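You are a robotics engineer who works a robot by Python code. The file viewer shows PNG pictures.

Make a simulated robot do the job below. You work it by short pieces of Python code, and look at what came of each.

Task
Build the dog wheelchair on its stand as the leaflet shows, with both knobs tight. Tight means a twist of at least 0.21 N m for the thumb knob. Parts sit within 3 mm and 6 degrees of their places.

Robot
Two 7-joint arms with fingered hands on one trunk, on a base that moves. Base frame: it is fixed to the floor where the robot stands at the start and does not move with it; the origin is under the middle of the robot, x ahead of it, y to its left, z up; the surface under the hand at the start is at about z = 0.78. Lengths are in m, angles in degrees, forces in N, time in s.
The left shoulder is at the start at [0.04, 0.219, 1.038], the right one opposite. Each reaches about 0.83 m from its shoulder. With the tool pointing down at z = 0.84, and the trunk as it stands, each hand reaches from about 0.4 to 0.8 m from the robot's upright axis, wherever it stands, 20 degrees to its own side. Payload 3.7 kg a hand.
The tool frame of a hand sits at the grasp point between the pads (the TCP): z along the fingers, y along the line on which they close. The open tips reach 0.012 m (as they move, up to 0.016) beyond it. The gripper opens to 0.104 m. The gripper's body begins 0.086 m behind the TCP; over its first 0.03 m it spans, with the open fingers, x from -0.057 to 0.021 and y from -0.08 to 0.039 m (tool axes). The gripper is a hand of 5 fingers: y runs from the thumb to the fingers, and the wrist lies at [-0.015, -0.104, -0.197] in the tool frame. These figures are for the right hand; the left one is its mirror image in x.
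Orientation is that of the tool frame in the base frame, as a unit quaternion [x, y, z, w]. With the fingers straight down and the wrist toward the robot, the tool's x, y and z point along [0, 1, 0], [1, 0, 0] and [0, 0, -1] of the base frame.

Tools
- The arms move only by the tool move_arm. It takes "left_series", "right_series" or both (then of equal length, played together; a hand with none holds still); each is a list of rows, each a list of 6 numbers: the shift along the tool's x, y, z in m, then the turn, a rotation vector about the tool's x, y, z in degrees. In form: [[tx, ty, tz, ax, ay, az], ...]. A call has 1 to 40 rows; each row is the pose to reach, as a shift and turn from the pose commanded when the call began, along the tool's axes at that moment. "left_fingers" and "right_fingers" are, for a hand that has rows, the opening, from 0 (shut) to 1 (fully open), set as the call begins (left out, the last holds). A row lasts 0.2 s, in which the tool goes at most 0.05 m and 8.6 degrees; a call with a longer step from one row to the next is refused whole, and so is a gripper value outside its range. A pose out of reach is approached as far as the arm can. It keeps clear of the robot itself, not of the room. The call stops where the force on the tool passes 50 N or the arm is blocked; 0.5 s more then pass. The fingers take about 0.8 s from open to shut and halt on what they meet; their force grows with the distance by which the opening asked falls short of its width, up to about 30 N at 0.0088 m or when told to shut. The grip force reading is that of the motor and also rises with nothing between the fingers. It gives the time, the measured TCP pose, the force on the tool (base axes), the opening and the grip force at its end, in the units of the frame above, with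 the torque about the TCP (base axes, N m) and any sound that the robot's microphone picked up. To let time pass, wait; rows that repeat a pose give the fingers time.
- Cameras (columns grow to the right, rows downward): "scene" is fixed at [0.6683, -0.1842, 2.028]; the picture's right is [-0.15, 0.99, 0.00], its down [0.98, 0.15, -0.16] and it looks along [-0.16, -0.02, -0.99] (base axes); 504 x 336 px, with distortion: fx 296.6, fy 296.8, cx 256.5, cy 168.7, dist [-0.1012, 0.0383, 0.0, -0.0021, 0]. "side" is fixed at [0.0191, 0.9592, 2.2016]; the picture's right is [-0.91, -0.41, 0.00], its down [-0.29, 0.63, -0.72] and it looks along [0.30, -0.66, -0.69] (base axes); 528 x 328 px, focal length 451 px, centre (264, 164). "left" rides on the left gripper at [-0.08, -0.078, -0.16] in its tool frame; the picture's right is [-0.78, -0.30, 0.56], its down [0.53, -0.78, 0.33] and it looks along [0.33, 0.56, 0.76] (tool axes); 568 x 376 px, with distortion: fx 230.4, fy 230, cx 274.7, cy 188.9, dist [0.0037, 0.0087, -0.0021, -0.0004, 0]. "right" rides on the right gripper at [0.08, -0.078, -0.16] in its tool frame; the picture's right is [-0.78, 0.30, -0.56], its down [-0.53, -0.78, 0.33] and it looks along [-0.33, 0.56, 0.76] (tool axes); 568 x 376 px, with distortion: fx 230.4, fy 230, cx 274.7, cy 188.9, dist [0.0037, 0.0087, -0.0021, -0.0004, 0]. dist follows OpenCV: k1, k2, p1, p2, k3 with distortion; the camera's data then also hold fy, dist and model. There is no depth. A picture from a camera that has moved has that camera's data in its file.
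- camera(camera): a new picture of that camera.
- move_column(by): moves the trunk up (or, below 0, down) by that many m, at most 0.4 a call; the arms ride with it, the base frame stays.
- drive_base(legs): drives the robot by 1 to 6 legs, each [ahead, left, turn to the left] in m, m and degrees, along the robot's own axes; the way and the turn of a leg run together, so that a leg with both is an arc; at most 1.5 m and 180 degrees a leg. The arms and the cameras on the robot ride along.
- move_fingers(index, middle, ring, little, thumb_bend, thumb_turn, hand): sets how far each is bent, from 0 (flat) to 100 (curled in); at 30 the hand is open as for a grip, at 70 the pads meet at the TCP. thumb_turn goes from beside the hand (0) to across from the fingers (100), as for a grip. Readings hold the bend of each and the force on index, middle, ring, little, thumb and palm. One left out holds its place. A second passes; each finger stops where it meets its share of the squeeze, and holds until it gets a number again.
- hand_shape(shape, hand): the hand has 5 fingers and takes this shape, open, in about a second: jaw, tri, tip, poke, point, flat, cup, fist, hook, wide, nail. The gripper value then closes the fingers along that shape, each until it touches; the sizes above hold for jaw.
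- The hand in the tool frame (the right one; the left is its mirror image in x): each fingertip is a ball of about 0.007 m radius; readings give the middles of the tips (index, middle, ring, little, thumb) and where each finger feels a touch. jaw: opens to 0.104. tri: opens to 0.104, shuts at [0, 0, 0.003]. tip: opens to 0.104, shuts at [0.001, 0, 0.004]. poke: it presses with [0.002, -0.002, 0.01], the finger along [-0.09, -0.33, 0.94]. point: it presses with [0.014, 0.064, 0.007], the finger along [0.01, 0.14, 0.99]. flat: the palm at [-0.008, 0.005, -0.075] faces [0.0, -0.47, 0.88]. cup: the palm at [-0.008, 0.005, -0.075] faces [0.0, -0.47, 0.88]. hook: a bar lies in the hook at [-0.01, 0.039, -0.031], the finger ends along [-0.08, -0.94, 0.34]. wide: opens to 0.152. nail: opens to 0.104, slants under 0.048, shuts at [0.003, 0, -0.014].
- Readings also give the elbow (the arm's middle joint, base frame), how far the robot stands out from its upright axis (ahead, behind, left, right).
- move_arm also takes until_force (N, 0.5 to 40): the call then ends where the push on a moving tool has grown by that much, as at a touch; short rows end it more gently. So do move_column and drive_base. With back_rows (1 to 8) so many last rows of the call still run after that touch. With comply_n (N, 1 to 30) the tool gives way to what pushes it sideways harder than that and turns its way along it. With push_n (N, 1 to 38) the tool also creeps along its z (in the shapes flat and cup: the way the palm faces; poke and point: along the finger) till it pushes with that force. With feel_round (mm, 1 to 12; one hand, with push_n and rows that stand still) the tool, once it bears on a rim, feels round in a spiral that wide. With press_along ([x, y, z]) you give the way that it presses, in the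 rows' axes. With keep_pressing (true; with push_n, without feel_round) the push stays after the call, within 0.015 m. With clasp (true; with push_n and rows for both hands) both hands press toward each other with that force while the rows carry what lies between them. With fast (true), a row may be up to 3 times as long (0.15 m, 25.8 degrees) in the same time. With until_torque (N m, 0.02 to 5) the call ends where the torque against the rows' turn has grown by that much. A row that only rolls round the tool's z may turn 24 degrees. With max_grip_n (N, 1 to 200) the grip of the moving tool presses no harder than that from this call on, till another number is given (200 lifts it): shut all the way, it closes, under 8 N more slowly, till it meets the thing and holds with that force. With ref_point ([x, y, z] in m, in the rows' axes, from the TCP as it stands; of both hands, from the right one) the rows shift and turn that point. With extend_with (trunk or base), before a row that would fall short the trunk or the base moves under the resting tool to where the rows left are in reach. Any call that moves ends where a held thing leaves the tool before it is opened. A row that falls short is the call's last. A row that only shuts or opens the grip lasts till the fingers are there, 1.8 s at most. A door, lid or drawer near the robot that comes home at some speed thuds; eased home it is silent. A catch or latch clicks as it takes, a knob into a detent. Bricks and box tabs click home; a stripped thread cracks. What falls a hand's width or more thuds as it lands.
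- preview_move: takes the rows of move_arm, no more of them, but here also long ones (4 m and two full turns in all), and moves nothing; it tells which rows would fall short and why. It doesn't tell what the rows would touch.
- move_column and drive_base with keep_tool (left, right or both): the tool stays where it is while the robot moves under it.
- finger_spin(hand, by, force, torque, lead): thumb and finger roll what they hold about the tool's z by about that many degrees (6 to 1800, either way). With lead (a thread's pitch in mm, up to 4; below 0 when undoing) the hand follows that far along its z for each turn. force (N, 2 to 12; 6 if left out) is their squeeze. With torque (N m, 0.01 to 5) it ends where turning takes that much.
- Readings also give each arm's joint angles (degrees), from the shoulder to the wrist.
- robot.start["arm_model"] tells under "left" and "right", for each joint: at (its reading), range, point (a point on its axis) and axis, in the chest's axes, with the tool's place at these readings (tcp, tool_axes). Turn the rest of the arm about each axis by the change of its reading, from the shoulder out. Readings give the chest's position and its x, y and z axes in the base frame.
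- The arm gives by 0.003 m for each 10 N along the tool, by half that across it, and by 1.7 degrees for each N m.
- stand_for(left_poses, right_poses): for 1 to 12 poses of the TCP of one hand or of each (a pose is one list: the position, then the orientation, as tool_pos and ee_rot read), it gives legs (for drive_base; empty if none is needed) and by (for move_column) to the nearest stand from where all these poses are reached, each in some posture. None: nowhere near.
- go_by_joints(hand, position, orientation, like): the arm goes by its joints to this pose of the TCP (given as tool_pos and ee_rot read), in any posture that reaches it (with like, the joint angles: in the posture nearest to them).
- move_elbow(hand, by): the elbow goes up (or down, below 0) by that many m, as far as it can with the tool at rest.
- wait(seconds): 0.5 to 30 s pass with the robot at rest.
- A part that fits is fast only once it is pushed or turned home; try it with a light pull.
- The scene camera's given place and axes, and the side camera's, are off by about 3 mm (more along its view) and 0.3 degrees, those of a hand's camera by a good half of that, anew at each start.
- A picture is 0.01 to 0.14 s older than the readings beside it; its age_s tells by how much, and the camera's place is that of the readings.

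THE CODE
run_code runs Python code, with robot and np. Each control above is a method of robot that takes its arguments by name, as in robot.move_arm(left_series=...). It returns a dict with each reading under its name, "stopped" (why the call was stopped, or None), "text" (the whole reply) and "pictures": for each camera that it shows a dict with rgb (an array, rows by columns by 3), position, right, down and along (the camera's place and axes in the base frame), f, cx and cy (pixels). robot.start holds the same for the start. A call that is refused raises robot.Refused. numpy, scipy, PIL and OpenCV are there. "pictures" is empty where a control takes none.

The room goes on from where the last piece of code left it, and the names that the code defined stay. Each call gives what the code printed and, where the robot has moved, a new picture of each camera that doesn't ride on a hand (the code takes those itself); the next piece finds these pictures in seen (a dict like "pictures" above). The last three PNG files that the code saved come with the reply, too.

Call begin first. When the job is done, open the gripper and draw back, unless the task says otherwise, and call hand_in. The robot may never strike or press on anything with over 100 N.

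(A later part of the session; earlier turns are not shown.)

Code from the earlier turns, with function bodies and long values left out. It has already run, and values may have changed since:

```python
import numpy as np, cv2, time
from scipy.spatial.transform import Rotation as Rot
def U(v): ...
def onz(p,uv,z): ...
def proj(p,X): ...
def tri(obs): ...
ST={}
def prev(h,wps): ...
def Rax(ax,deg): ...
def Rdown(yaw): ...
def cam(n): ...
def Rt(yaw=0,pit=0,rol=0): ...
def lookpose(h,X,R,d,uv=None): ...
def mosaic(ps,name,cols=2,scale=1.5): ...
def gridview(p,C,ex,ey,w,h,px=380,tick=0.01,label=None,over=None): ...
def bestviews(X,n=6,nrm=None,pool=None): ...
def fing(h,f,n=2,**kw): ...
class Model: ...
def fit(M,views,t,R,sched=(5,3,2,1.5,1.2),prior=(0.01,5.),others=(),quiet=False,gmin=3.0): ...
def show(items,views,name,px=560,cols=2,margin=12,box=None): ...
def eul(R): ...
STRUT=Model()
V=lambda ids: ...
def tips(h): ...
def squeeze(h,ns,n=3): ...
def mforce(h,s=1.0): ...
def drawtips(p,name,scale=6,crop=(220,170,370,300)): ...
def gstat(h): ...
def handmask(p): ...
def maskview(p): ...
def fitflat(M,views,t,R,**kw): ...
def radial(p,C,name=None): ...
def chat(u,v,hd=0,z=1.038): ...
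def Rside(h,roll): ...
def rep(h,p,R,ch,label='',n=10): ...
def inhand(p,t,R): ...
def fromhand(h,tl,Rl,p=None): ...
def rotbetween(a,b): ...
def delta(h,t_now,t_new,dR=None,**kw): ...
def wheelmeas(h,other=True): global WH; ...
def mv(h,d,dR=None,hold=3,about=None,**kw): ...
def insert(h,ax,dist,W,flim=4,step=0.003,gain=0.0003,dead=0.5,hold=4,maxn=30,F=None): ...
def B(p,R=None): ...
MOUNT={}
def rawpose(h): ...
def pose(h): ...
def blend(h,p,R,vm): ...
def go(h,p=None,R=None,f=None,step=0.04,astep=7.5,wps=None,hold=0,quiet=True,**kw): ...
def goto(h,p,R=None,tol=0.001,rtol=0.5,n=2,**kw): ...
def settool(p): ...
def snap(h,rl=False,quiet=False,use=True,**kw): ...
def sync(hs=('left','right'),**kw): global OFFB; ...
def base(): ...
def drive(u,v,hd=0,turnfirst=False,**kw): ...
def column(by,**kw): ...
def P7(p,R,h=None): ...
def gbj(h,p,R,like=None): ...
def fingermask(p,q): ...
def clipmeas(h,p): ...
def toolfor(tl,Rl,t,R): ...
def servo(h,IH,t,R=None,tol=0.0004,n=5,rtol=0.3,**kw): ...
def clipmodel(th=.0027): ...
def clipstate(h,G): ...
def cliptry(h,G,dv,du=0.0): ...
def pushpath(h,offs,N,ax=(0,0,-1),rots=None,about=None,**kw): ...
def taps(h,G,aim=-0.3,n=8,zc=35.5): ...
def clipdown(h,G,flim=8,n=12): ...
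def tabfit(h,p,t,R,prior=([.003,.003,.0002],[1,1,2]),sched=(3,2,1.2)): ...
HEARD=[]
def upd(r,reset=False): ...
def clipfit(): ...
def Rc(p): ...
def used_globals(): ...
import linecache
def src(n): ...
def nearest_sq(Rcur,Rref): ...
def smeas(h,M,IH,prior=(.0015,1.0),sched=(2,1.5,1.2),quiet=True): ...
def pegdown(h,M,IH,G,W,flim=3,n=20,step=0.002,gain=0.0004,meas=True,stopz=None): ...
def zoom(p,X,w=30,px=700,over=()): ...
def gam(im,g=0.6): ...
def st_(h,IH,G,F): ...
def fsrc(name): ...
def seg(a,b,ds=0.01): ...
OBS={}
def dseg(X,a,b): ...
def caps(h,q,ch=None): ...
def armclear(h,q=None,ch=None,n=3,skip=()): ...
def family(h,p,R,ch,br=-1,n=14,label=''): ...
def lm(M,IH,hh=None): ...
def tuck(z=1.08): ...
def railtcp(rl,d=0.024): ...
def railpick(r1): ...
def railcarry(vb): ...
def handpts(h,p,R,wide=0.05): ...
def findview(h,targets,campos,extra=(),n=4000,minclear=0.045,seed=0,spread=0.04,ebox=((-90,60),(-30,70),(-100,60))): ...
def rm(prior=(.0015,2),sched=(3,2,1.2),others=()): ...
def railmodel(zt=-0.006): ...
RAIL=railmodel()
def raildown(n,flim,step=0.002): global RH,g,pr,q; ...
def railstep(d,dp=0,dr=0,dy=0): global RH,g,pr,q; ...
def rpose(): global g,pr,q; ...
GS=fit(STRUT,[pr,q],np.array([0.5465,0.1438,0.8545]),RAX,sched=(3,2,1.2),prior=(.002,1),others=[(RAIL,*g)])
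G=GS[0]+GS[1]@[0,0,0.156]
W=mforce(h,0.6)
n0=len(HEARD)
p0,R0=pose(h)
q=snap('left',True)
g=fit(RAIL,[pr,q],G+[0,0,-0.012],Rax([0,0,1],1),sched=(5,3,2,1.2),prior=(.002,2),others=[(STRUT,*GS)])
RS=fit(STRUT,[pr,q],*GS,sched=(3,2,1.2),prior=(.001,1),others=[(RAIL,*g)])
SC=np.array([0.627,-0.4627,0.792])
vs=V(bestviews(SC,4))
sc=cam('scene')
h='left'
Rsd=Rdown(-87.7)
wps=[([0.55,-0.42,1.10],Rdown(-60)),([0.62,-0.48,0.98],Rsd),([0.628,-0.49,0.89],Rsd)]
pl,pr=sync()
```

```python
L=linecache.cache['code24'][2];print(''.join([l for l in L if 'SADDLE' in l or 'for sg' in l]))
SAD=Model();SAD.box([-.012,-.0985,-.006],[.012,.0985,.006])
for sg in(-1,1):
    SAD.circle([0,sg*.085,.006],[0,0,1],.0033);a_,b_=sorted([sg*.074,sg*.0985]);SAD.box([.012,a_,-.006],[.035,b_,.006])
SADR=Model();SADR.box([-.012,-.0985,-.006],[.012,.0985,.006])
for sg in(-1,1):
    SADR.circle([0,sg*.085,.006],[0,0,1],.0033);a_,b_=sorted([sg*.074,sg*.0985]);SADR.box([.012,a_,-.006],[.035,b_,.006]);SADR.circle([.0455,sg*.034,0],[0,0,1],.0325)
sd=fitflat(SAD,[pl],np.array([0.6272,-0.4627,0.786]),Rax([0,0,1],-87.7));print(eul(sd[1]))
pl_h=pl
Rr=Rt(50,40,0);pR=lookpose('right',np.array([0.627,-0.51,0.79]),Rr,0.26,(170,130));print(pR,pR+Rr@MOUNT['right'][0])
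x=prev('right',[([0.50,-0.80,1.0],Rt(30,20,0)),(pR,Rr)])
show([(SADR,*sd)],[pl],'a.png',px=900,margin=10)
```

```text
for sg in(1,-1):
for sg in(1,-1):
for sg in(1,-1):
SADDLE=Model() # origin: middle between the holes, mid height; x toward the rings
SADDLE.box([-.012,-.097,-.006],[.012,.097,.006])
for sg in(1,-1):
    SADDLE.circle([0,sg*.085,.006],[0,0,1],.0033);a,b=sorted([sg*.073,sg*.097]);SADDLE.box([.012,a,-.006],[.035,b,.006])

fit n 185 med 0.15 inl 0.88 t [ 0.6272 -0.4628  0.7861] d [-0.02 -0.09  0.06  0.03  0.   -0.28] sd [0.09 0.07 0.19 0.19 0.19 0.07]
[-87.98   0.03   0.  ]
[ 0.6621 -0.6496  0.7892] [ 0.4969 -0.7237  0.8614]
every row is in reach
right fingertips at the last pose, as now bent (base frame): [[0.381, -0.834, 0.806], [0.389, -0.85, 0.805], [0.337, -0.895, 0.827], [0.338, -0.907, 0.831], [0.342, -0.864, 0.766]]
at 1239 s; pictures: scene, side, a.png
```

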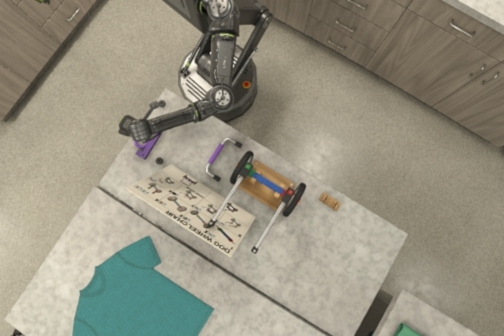

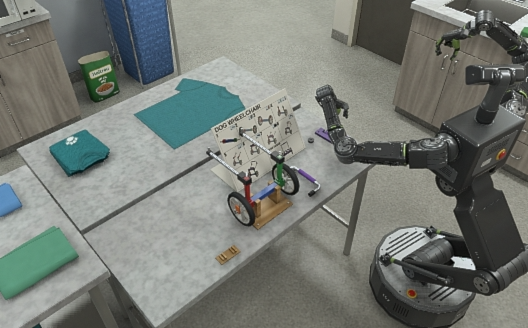

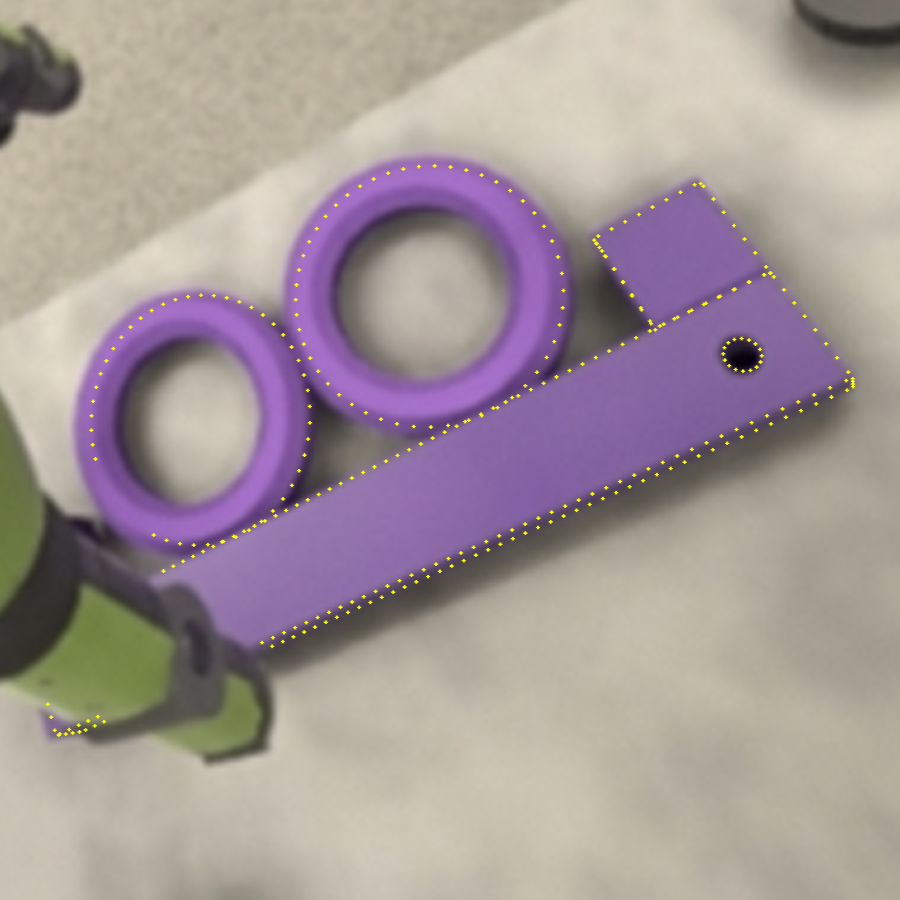

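```python
go('right',wps=[([0.50,-0.80,1.0],Rt(30,20,0)),(pR+[0,-0.02,0.015],Rr)],step=0.03,hold=1)
fing(h,1.0,2);print(tips(h))
Rsd=Rdown(eul(sd[1])[0]);ts=sd[0]+sd[1]@[0.031,0,0];ts[2]=0.7935
goto(h,ts+[0,0,0.03],Rsd,step=0.012)
pl=snap(h);pl_h2=pl;s2=fitflat(SAD,[pl],*sd);d=ts+(s2[0]-sd[0])*[1,1,0]-pl['tool'][0];print(d*1e3)
F=mv(h,d+[0,0,0.002],hold=3,until_force=2.5);print(F,pose(h)[0])
for i in range(5):
    F=mv(h,[0,0,-0.001],hold=4);print(pose(h)[0],F.round(1),ST['left_finger forces'])
    if F[2]>0.8: mv(h,[0,0,0.0007],hold=2);break
pl=snap(h);pr=snap('right')
mosaic([drawtips(pl,'',crop=(230,100,480,330)),zoom(pr,ts,50,700)],'a.png',2,1)
```

```text
[[-8, 58, 2], [9, 59, 4], [25, -8, -56], [35, -8, -62], [-1, -60, 2]]
left at [ 0.6283 -0.4932  0.8239] err [-0.   0.5  0.4] [0.  0.  0.1] F [0.3 1.  0.3] gap 0.1013 q [64, 41, -55, 72, 95, -77, -55]
fit n 207 med 0.26 inl 0.73 t [ 0.6283 -0.4622  0.7862] d [ 1.12  0.55  0.15  0.24 -0.12  0.05] sd [0.08 0.06 0.19 0.19 0.18 0.05]
[  1.9285   0.3898 -30.0848]
[-0.113   0.2454 -0.18  ] [ 0.6295 -0.4925  0.7957]
[ 0.6295 -0.4925  0.7947] [-0.  -0.1  0. ] [0.1, 0.1, 0.0, 0.1, 0.1, 0.0]
[ 0.6291 -0.492   0.7937] [-0.2 -0.1  0.1] [0.1, 0.1, 0.1, 0.0, 0.0, 0.0]
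[ 0.6289 -0.4921  0.7926] [ 0.  -0.1 -0.1] [0.1, 0.1, 0.0, 0.0, 0.0, 0.0]
[ 0.6289 -0.4921  0.7916] [-0.3  0.3  1.7] [0.0, 2.0, 0.0, 0.1, 0.1, 0.0]
Traceback (most recent call last):
  File "code199", line 12, in <module>
    mosaic([drawtips(pl,'',crop=(230,100,480,330)),zoom(pr,ts,50,700)],'a.png',2,1)
    ~~~~~~^^^^^^^^^^^^^^^^^^^^^^^^^^^^^^^^^^^^^^^^^^^^^^^^^^^^^^^^^^^^^^^^^^^^^^^^^
  File "code13", line 10, in mosaic
    save(np.vstack([np.hstack(ims[i:i+cols]) for i in range(0,len(ims),cols)]),name,scale)
                    ~~~~~~~~~^^^^^^^^^^^^^^^
ValueError: all the input array dimensions except for the concatenation axis must match exactly, but along dimension 0, the array at index 0 has size 1380 and the array at index 1 has size 700
at 1254 s; pictures: scene, side
```

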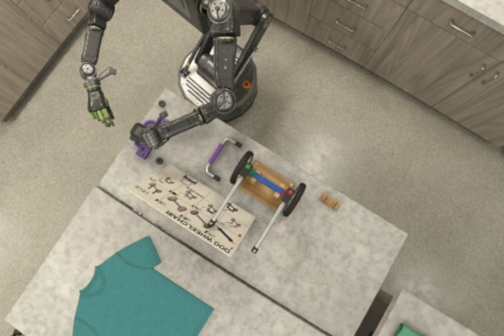

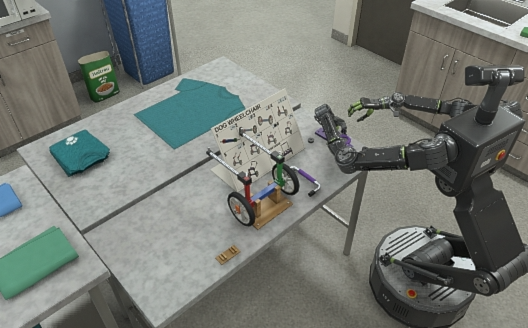

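```python
pl0,pr0=pl,pr
squeeze(h,[4],6)
pl=snap(h);pr=snap('right')
mosaic([zoom(pl0,ts,110,600),zoom(pr0,ts,50,600),zoom(pl,ts,110,600),zoom(pr,ts,50,600)],'a.png',2,1)
```

```text
left t 1256.0 z 0.7921 gap 0.0742 ff [2.5, 4.5, 0.0, 0.0, 4.5] tips [[-8, 42, 4], [9, 48, 4], [0, -47, 3]] touch [[-10.9, 37.8, 3.6], [12.3, 47.2, 9.5], [0.1, -41.0, 3.2]] F [-0.2 -0.1  2.6] M [-0.16 -0.07  0.05]
at 1256 s; pictures: scene, side, a.png
```

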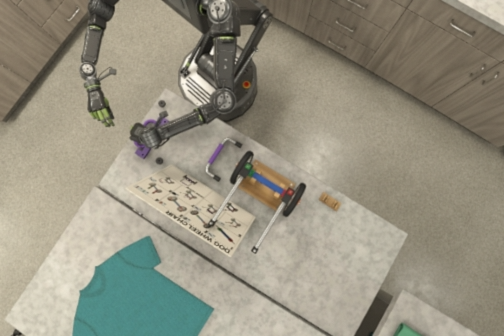

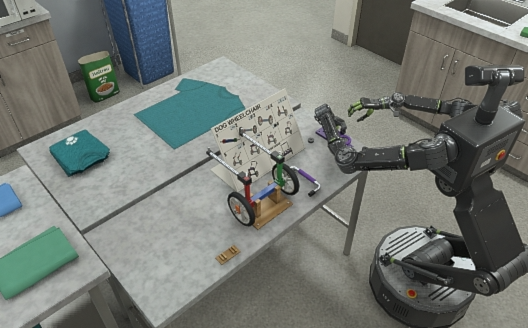

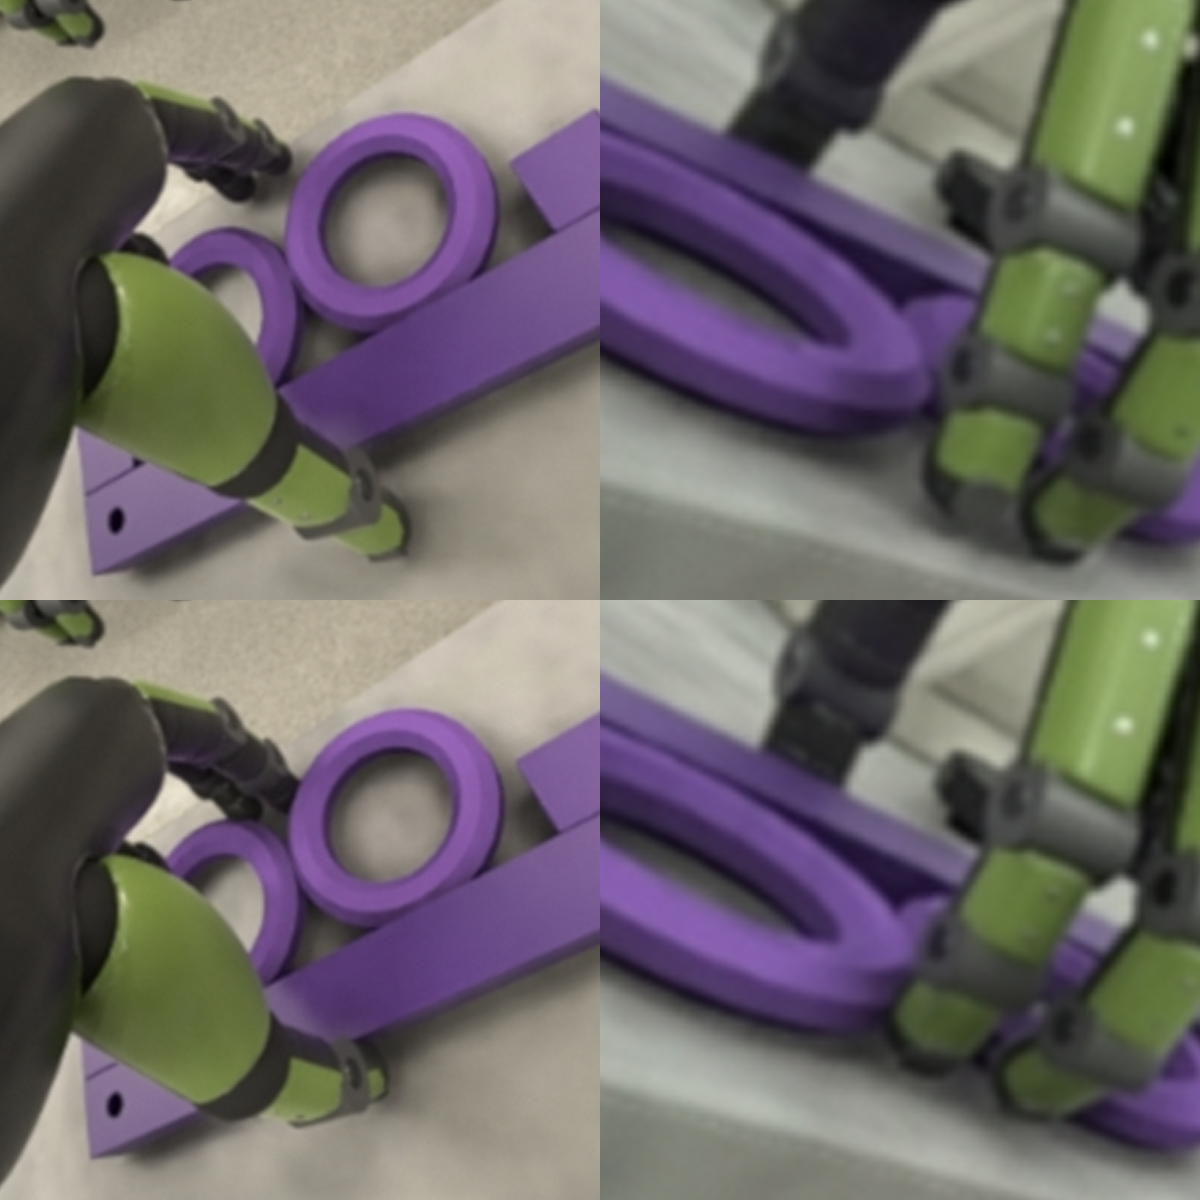

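```python
F=mv(h,[0,0,0.001],hold=4);gstat(h)
squeeze(h,[6,10],4)
pl=snap(h);pr=snap('right')
s2=fit(SAD,[pl],*sd,sched=(6,4,3,2,1.2),prior=([.003,.003,.001],[1,1,2]));print(eul(s2[1]));SDH=inhand(pl,*s2);print(SDH[0]*1e3)
mosaic([zoom(pl,ts,110,600),zoom(pr,ts,50,600)],'a.png',2,1)
```

```text
left t 1257.1 z 0.7933 gap 0.0744 ff [2.5, 2.3, 0.0, 0.0, 4.4] tips [[-8, 42, 4], [9, 48, 4], [0, -46, 3]] touch [[-10.3, 38.2, 3.4], [12.6, 44.6, 5.8], [-0.4, -41.3, 3.1]] F [ 0.5 -0.3 -0.1] M [-0.03 -0.06  0.01] 
left t 1258.0 z 0.7933 gap 0.0766 ff [3.3, 3.2, 0.0, 0.0, 6.3] tips [[-8, 42, 4], [9, 48, 4], [0, -46, 3]] touch [[-11.2, 38.5, 4.4], [11.4, 44.1, 5.3], [-1.2, -39.9, 3.5]] F [-0.3  0.1 -0.2] M [-0.07  0.   -0.01] 
left t 1258.9 z 0.7933 gap 0.0743 ff [4.9, 4.4, 0.0, 0.0, 9.5] tips [[-8, 42, 4], [9, 47, 5], [0, -46, 3]] touch [[-11.0, 38.3, 3.8], [11.7, 43.8, 3.8], [-0.3, -39.7, 3.1]] F [-0.2 -0.2 -1.1] M [-0.01 -0.01 -0.02] 
fit n 218 med 0.16 inl 0.83 t [ 0.6259 -0.4631  0.7881] d [-1.27 -0.34  2.03  2.14 -0.27 -1.73] sd [0.07 0.07 0.21 0.32 0.16 0.05]
[-89.7    2.16   0.31]
[ -0.5117 -28.5005   3.6728]
at 1259 s; pictures: scene, side, a.png
```

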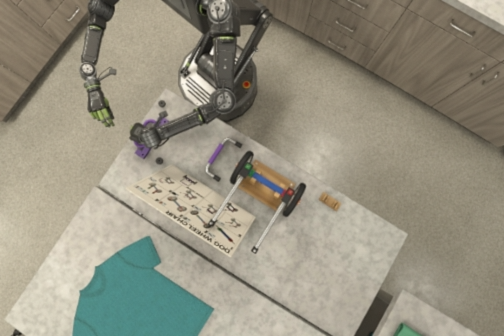

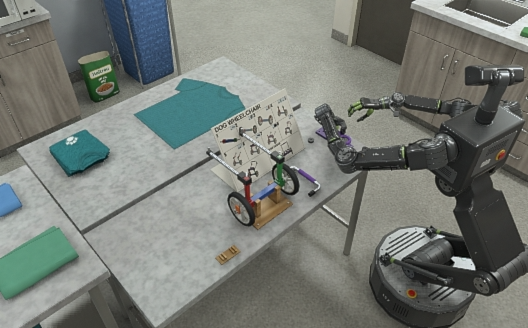

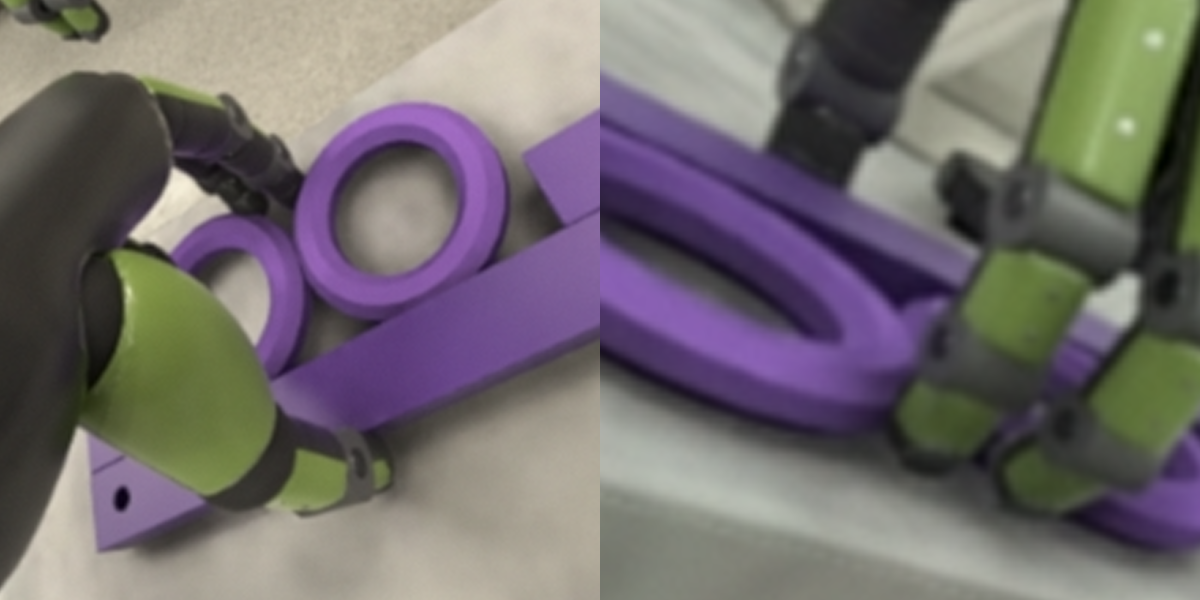

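```python
F=mv(h,[0,0.004,0.012],hold=4,step=0.003);gstat(h);print(F)
for i in range(2):
    pl=snap(h);s2=fit(SAD,[pl],*fromhand(h,*SDH,p=pl),sched=(4,3,2,1.2),prior=([.002,.002,.002],[3,3,2]));print(eul(s2[1]));SDH=inhand(pl,*s2);print(SDH[0]*1e3)
    if i==0: print(mforce(h,3.0))
gstat(h);pr=snap('right')
mosaic([zoom(pl,pl['tool'][0],110,600),zoom(pr,ts,70,600)],'a.png',2,1)
```

```text
left t 1260.8 z 0.8046 gap 0.0744 ff [4.9, 4.6, 0.1, 0.0, 9.7] tips [[-8, 42, 4], [9, 47, 5], [0, -46, 3]] touch [[-11.3, 38.6, 3.1], [12.7, 42.6, 4.3], [-0.1, -40.5, 3.3]] F [ 0.5 -0.8 -1.6] M [-0.04  0.01 -0.01] 
[-0.1546  0.0331 -0.56  ]
fit n 223 med 0.19 inl 0.84 t [ 0.6275 -0.4587  0.7993] d [-0.21 -0.07 -0.09  0.71 -0.17  0.05] sd [0.07 0.08 0.24 0.34 0.18 0.06]
[-89.55   2.8    0.42]
[ -0.7232 -28.4451   3.7625]
[-0.0269 -0.0654 -0.72  ]
fit n 219 med 0.18 inl 0.85 t [ 0.6274 -0.4589  0.7991] d [-0.09 -0.06 -0.04 -0.05  0.01  0.13] sd [0.07 0.08 0.24 0.35 0.19 0.06]
[-89.42   2.75   0.4 ]
[ -0.8138 -28.3936   3.7989]
left t 1263.8 z 0.8039 gap 0.0742 ff [5.0, 4.5, 0.0, 0.0, 9.6] tips [[-8, 42, 4], [9, 47, 5], [0, -45, 4]] touch [[-11.5, 38.0, 3.9], [12.6, 43.1, 3.8], [0.3, -40.0, 2.2]] F [-0.6 -0.3 -0.7] M [-0.   -0.02 -0.03]
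at 1264 s; pictures: scene, side, a.png
```

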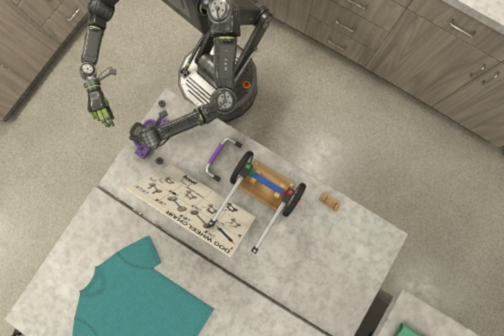

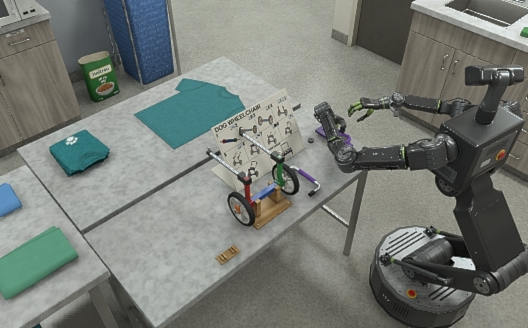

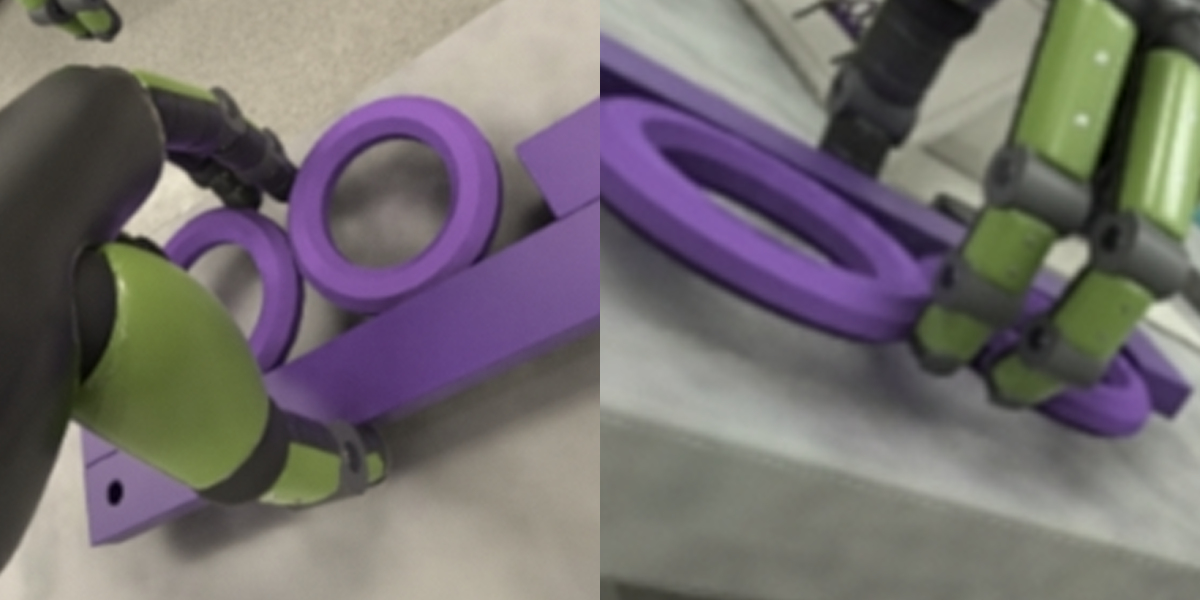

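```python
go('right',wps=[(pose('right')[0]+[-0.02,-0.03,0.12],None),B([0.42,-0.26,1.14],Rt(10,10,0))],step=0.03)
wps=[([0.62,-0.46,0.86],None),([0.60,-0.43,0.98],Rdown(-70)),([0.58,-0.42,1.12],Rdown(-30)),B([0.52,0.2,1.13],Rdown(0))]
x=prev(h,wps)
for w_ in wps:
    go(h,*w_,step=0.018,astep=4);print(pose(h)[0],ST['left_joint angles'],armclear(h,n=1))
gstat(h)
pk=snap(h)
drive(0.03,-0.13,0,turnfirst=True);gstat(h)
print(pose(h)[0],pose('right')[0],armclear(h),armclear('right'))
pl,pr=sync();mosaic([pl,pr],'a.png',2,1.25)
```

```text
every row is in reach
left fingertips at the last pose, as now bent (base frame): [[0.378, -0.715, 1.126], [0.393, -0.703, 1.127], [0.359, -0.661, 1.194], [0.364, -0.65, 1.199], [0.31, -0.659, 1.126]]
[ 0.6197 -0.4607  0.8601] [65.2, 45.5, -52.4, 74.9, 98.2, -81.6, -54.6] [(116, 'wrist', 'leaflet')]
[ 0.6    -0.4292  0.9797] [73.9, 54.4, -48.3, 87.7, 97.2, -85.1, -28.6] [(159, 'upper', 'wheelR')]
[ 0.5784 -0.4204  1.1194] [93.3, 53.6, -49.1, 96.5, 82.2, -98.7, 20.1] [(184, 'upper', 'green')]
[ 0.5884 -0.4974  1.1297] [101.6, 41.0, -60.0, 95.4, 71.7, -103.5, 47.2] [(215, 'upper', 'green')]
left t 1276.8 z 1.1297 gap 0.0729 ff [6.5, 5.4, 0.0, 0.0, 10.1] tips [[-9, 41, 4], [9, 46, 3], [0, -46, 3]] touch [[-11.6, 38.0, 4.3], [11.7, 43.5, 2.7], [-0.3, -41.3, 2.9]] F [ 0.2  0.9 -0.3] M [-0.01 -0.01 -0.01] 
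base [ 0.0328 -0.1379  0.1   ] 
left t 1280.5 z 1.1289 gap 0.0728 ff [6.0, 5.0, 0.0, 0.0, 9.9] tips [[-8, 42, 4], [9, 46, 3], [0, -46, 3]] touch [[-11.9, 37.1, 3.6], [11.8, 42.8, 2.6], [-1.2, -39.5, 3.1]] F [ 0.3 -0.4 -1.5] M [0.01 0.   0.  ] 
[0.5531 0.0625 1.1289] [ 0.4512 -0.3989  1.1406] [(196, 'hand', 'red'), (199, 'fore', 'red'), (206, 'wrist', 'red')] [(389, 'upper', 'table'), (407, 'fore', 'table'), (409, 'cam', 'green')]
reloc left n 162 med 0.1 dx [-1.73 -1.19 -0.75  0.04 -0.11  0.1 ]
reloc right n 213 med 0.08 dx [-1.15 -1.83 -0.41  0.    0.04 -0.02]
OFFB [-0.7 -0.7  0.4]
at 1281 s; pictures: scene, side, a.png
```

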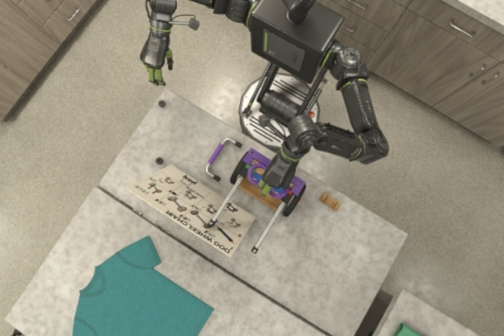

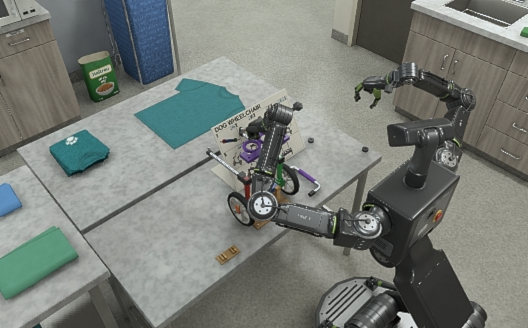

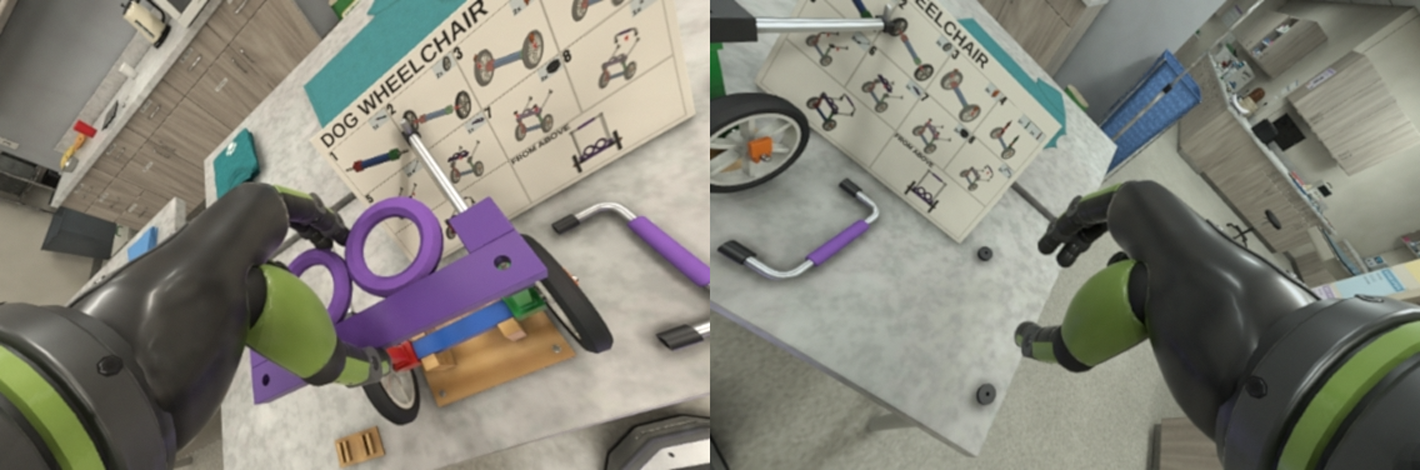

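```python
pk2=pr
T1=np.array([0.549,-0.0265,1.0365]);T2=np.array([0.549,0.1435,1.0365]);TM=(T1+T2)/2
ext=[handpts('left',TM+[0.029,0,dz],Rdown(0),0.07) for dz in(-0.015,0.05,0.1)]+[seg(T1+[0,-0.015,dz],T2+[0,0.015,dz]) for dz in(0,0.05,0.09)]
vv=findview('right',[T1,T2,T1+[0,0,0.04],T2+[0,0,0.04],T1-[0,0,0.04]],np.array([0.38,-0.12,1.08]),ext,n=6000,minclear=0.05,ebox=((-90,60),(-30,90),(-100,60)))
```

```text
[ 4. 38. 35.] [ 0.555 -0.096  0.99 ] cam [ 0.387 -0.135  1.08 ] clr 0.051 [[197.0, 157.0], [47.0, 117.0], [201.0, 105.0], [42.0, 72.0], [193.0, 202.0]] [70.0, 34.0, -76.0, 120.0, 4.0, -54.0, 99.0] (137, 'hand', 'green')
[14. 38. 17.] [ 0.555 -0.11   1.013] cam [ 0.383 -0.124  1.103] clr 0.054 [[191.0, 159.0], [41.0, 75.0], [207.0, 113.0], [46.0, 29.0], [177.0, 200.0]] [80.0, 34.0, -78.0, 121.0, 17.0, -62.0, 85.0] (143, 'hand', 'green')
[ 37.  55. -11.] [ 0.569 -0.117  1.057] cam [ 0.375 -0.13   1.075] clr 0.059 [[165.0, 178.0], [38.0, 65.0], [197.0, 140.0], [68.0, 33.0], [131.0, 216.0]] [75.0, 34.0, -75.0, 122.0, -2.0, -57.0, 71.0] (152, 'hand', 'green')
[26. 56.  9.] [ 0.577 -0.1    1.033] cam [ 0.388 -0.134  1.065] clr 0.057 [[183.0, 181.0], [50.0, 100.0], [208.0, 136.0], [70.0, 63.0], [159.0, 225.0]] [65.0, 32.0, -68.0, 117.0, -4.0, -46.0, 75.0] (136, 'hand', 'green')
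at 1281 s; pictures: none, as the robot has not moved
```

```python
Rr=Rt(33,52,-5);pR=np.array([0.555,-0.135,1.055])
wr=[([0.50,-0.27,1.10],Rt(25,35,0)),(pR,Rr)]
x=prev('right',wr);go('right',wps=wr,step=0.025,hold=1)
plh=pl
go(h,[0.535,0.058,1.10],Rdown(0),step=0.015,hold=1)
pl=snap('left',True);pr=snap('right',True);q=dict(pr);fingermask(q,pl)
s2=fit(SAD,[pl,q],*fromhand(h,*SDH,p=pl),sched=(5,3,2,1.2),prior=(.002,3));print(eul(s2[1]));SDH=inhand(pl,*s2);print(SDH[0]*1e3)
mosaic([pl,pr],'b.png',2,1.25)
mosaic([zoom(x,T,22,460,[T]) for T in(T1,T2) for x in(pl,pr)],'a.png',2,1)
```

```text
every row is in reach
right fingertips at the last pose, as now bent (base frame): [[0.483, -0.324, 1.075], [0.485, -0.342, 1.075], [0.418, -0.365, 1.083], [0.413, -0.376, 1.088], [0.445, -0.34, 1.027]]
reloc left n 141 med 0.1 dx [-0.07  0.63 -0.68  0.02 -0.06  0.08]
reloc right n 120 med 0.08 dx [ 1.5   0.41 -1.6  -0.06  0.03  0.  ]
fit n 364 med 0.21 inl 0.74 t [0.5062 0.0601 1.0934] d [-0.1  -0.26 -1.21 -0.84 -3.13  0.22] sd [0.04 0.06 0.04 0.04 0.12 0.03]
[-1.67 -0.72 -0.22]
[ -1.0725 -28.4952   5.0087]
at 1286 s; pictures: scene, side, b.png, a.png
```

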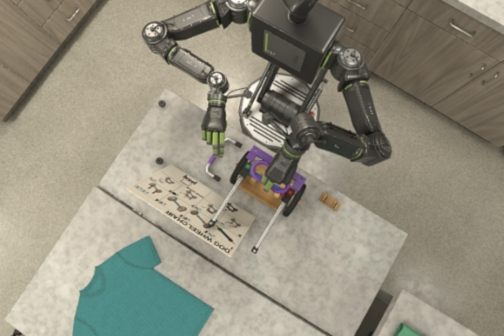

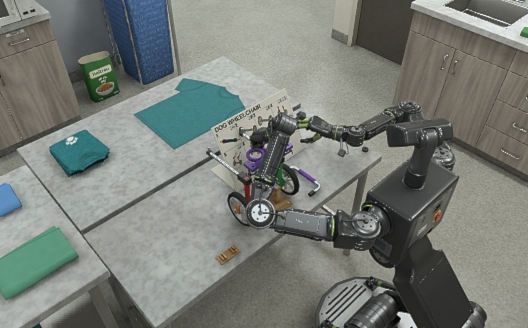

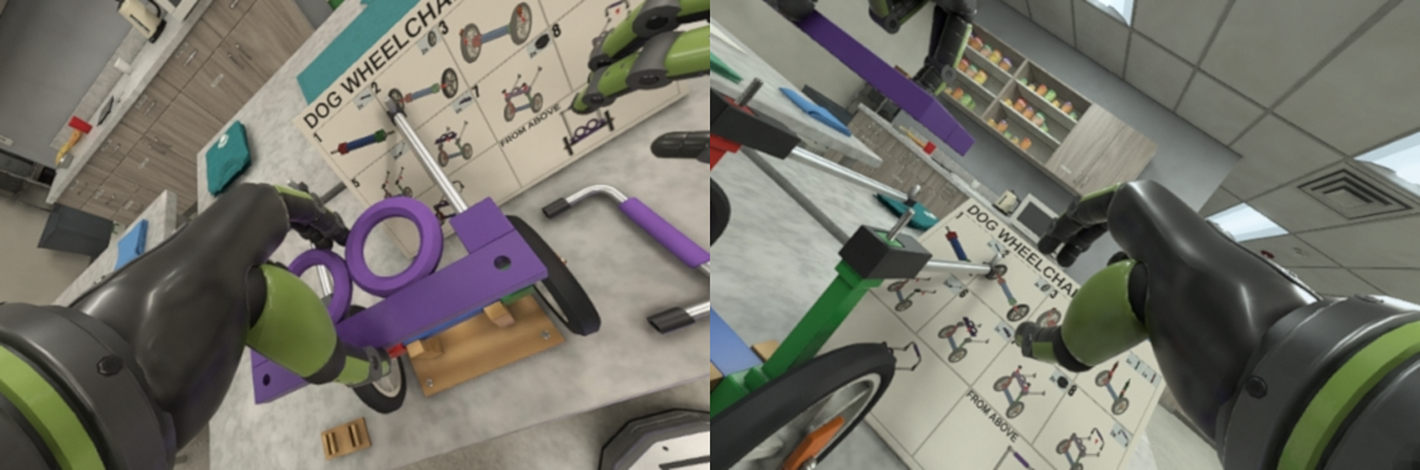

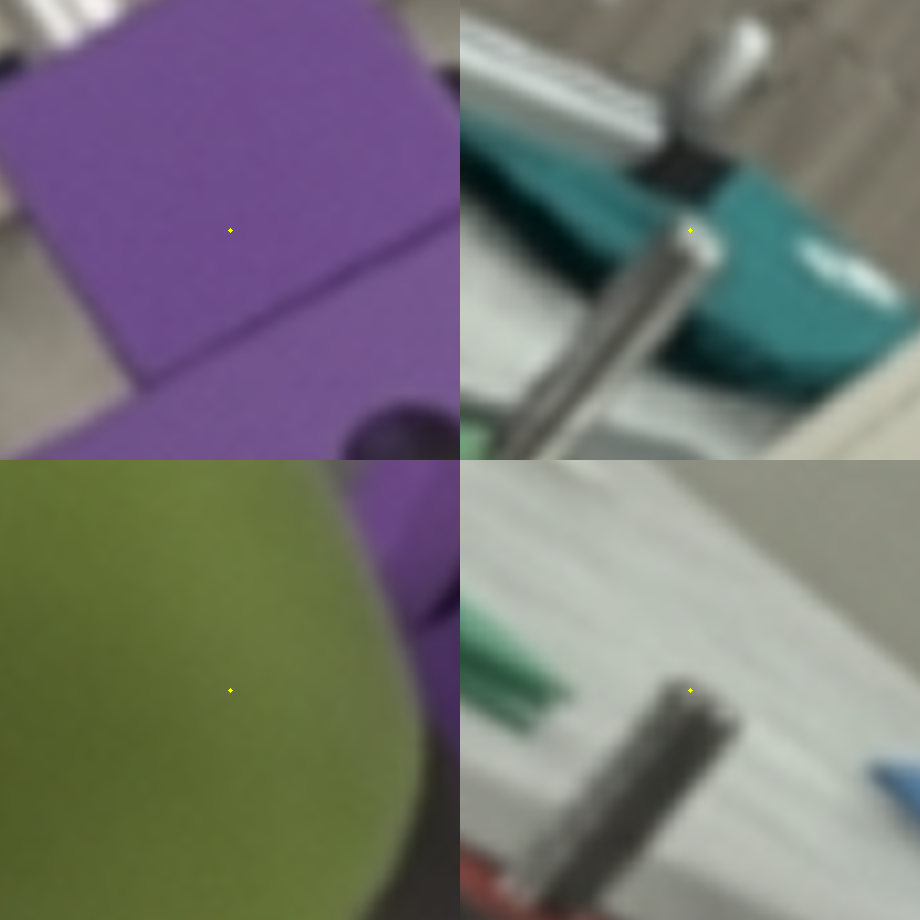

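```python
prA=pr
go(h,[0.635,0.058,1.085],Rdown(1.5),step=0.02,hold=2)
pl=snap('left',True);pr=snap('right',True)
mosaic([zoom(x,T,16,460,[T]) for T in(T1,T2) for x in(pl,pr)],'a.png',2,1);mosaic([pl,pr],'b.png',2,1.25)
print(proj(pl,T1),proj(pl,T2),proj(pr,T1),proj(pr,T2));fsrc('tri')
```

```text
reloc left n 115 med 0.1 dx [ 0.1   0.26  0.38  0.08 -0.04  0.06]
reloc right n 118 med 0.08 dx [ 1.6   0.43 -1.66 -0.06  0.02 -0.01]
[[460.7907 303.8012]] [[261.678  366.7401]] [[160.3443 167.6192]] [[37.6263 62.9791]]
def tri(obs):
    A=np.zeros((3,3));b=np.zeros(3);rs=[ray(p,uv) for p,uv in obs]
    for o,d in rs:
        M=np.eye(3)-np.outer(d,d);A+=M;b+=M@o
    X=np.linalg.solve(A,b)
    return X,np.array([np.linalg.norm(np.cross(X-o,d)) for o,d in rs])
at 1287 s; pictures: scene, side, a.png, b.png
```

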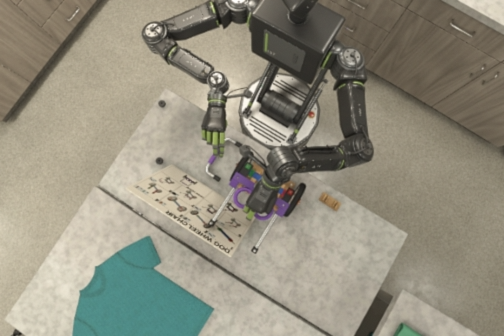

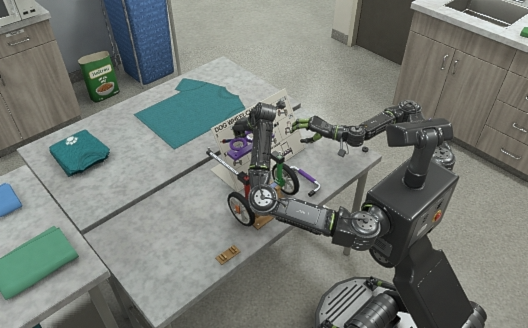

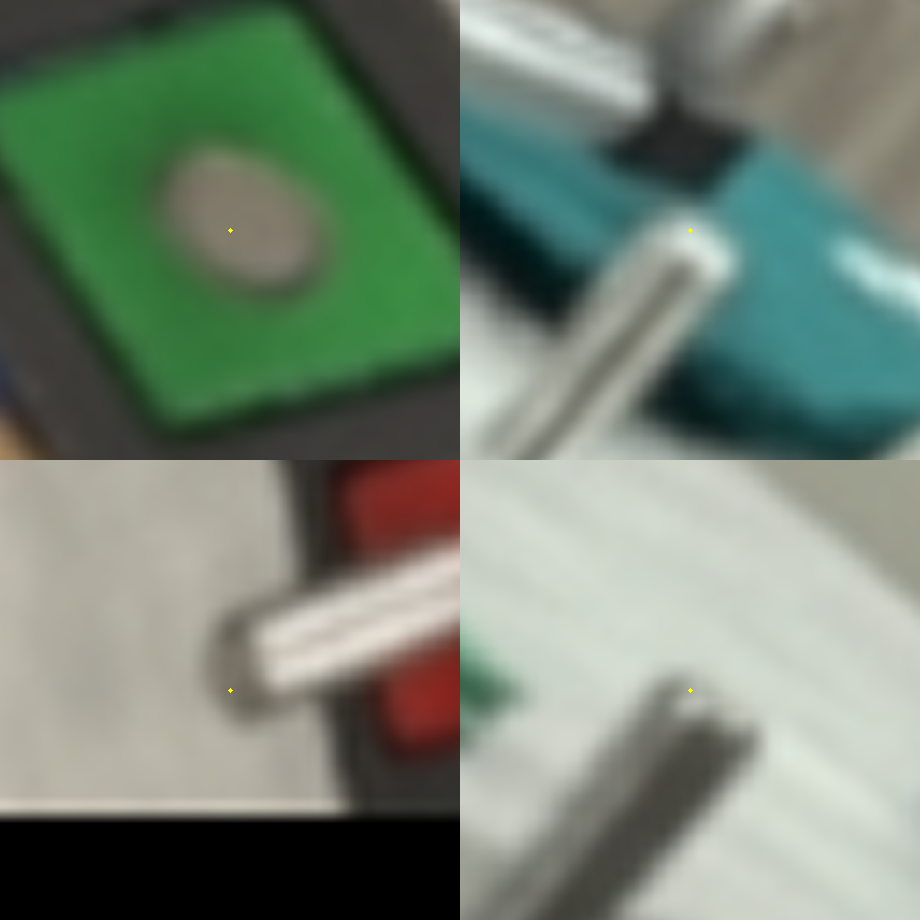

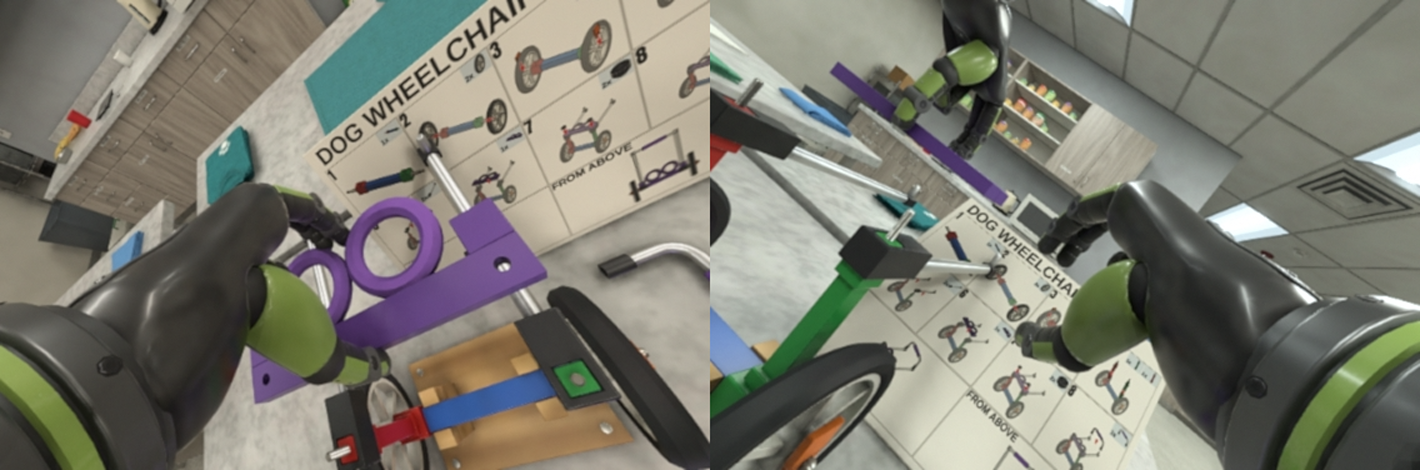

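```python
T1n,e1=tri([(pl,proj(pl,T1)[0]+[0.9,-0.7]),(pr,proj(pr,T1)[0]+[0.7,1.0])]);T2n,e2=tri([(pl,proj(pl,T2)[0]+[0.6,-1.5]),(pr,proj(pr,T2)[0]+[1.4,1.5])])
print(T1n,e1,T2n,e2,np.linalg.norm(T2n-T1n))
T1,T2=T1n,T2n;TM=(T1+T2)/2
yy=U(T2-T1);yy[2]=0;RSD=Rax([0,0,1],np.degrees(np.arctan2(-yy[0],yy[1])))@Rax([0,1,0],0.7);print(eul(RSD))
def sm():
    p=snap('left',True,quiet=True);q=dict(snap('right',True,quiet=True));fingermask(q,p)
    g=fit(SAD,[p,q],*fromhand('left',*SDH,p=p),sched=(3,2,1.2),prior=(.0015,2),quiet=True);return g,p,q
def holes(g): return [((g[0]+g[1]@[0,s*0.085,-0.006]-T)*1e3).round(1) for s,T in((-1,T1),(1,T2))]
g,pl,q=sm();SDH=inhand(pl,*g)
delta(h,g[0],TM+[0,0,0.028],RSD@g[1].T,hold=2,step=0.012)
for i in range(5):
    g,pl,q=sm();SDH=inhand(pl,*g);print(holes(g),eul(g[1]))
    dR=RSD@g[1].T;an=np.degrees(np.linalg.norm(Rot.from_matrix(dR).as_rotvec()));e=TM+[0,0,0.0095]-g[0]
    if max(np.linalg.norm(x[:2]) for x in holes(g))<0.7 and abs(e[2])<0.0015: break
    if i==4: break
    delta(h,g[0],TM+[0,0,0.0095],dR if an>0.3 else None,hold=2,step=0.005)
show([(SAD,*g)],[pl,q],'a.png',px=700,margin=10)
mosaic([zoom(x,T,22,460,[T]) for T in(T1,T2) for x in(pl,q)],'b.png',2,1)
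```

```text
[ 0.5493 -0.0273  1.0362] [0.0001 0.0001] [0.55   0.1428 1.036 ] [0.0001 0.0001] 0.17011034822539328
[-0.23  0.7  -0.  ]
[array([ 0.8, -0.3, 21.2]), array([ 0.6, -0.4, 20.4])] [-0.17  4.62 -0.34]
[array([0.7, 1.8, 5.1]), array([1.1, 1.6, 5.4])] [-0.36 -2.54  0.06]
[array([-1.5, -0. ,  3.9]), array([-1.2, -0.2,  3.7])] [-0.34  0.23 -0.12]
[array([0.7, 1.1, 2.7]), array([1. , 1. , 3.8])] [-0.35  0.45  0.29]
[array([-0.7, -1.7,  3.3]), array([-0.6, -1.8,  3.6])] [-0.3   1.1   0.03]
at 1293 s; pictures: scene, side, a.png, b.png
```

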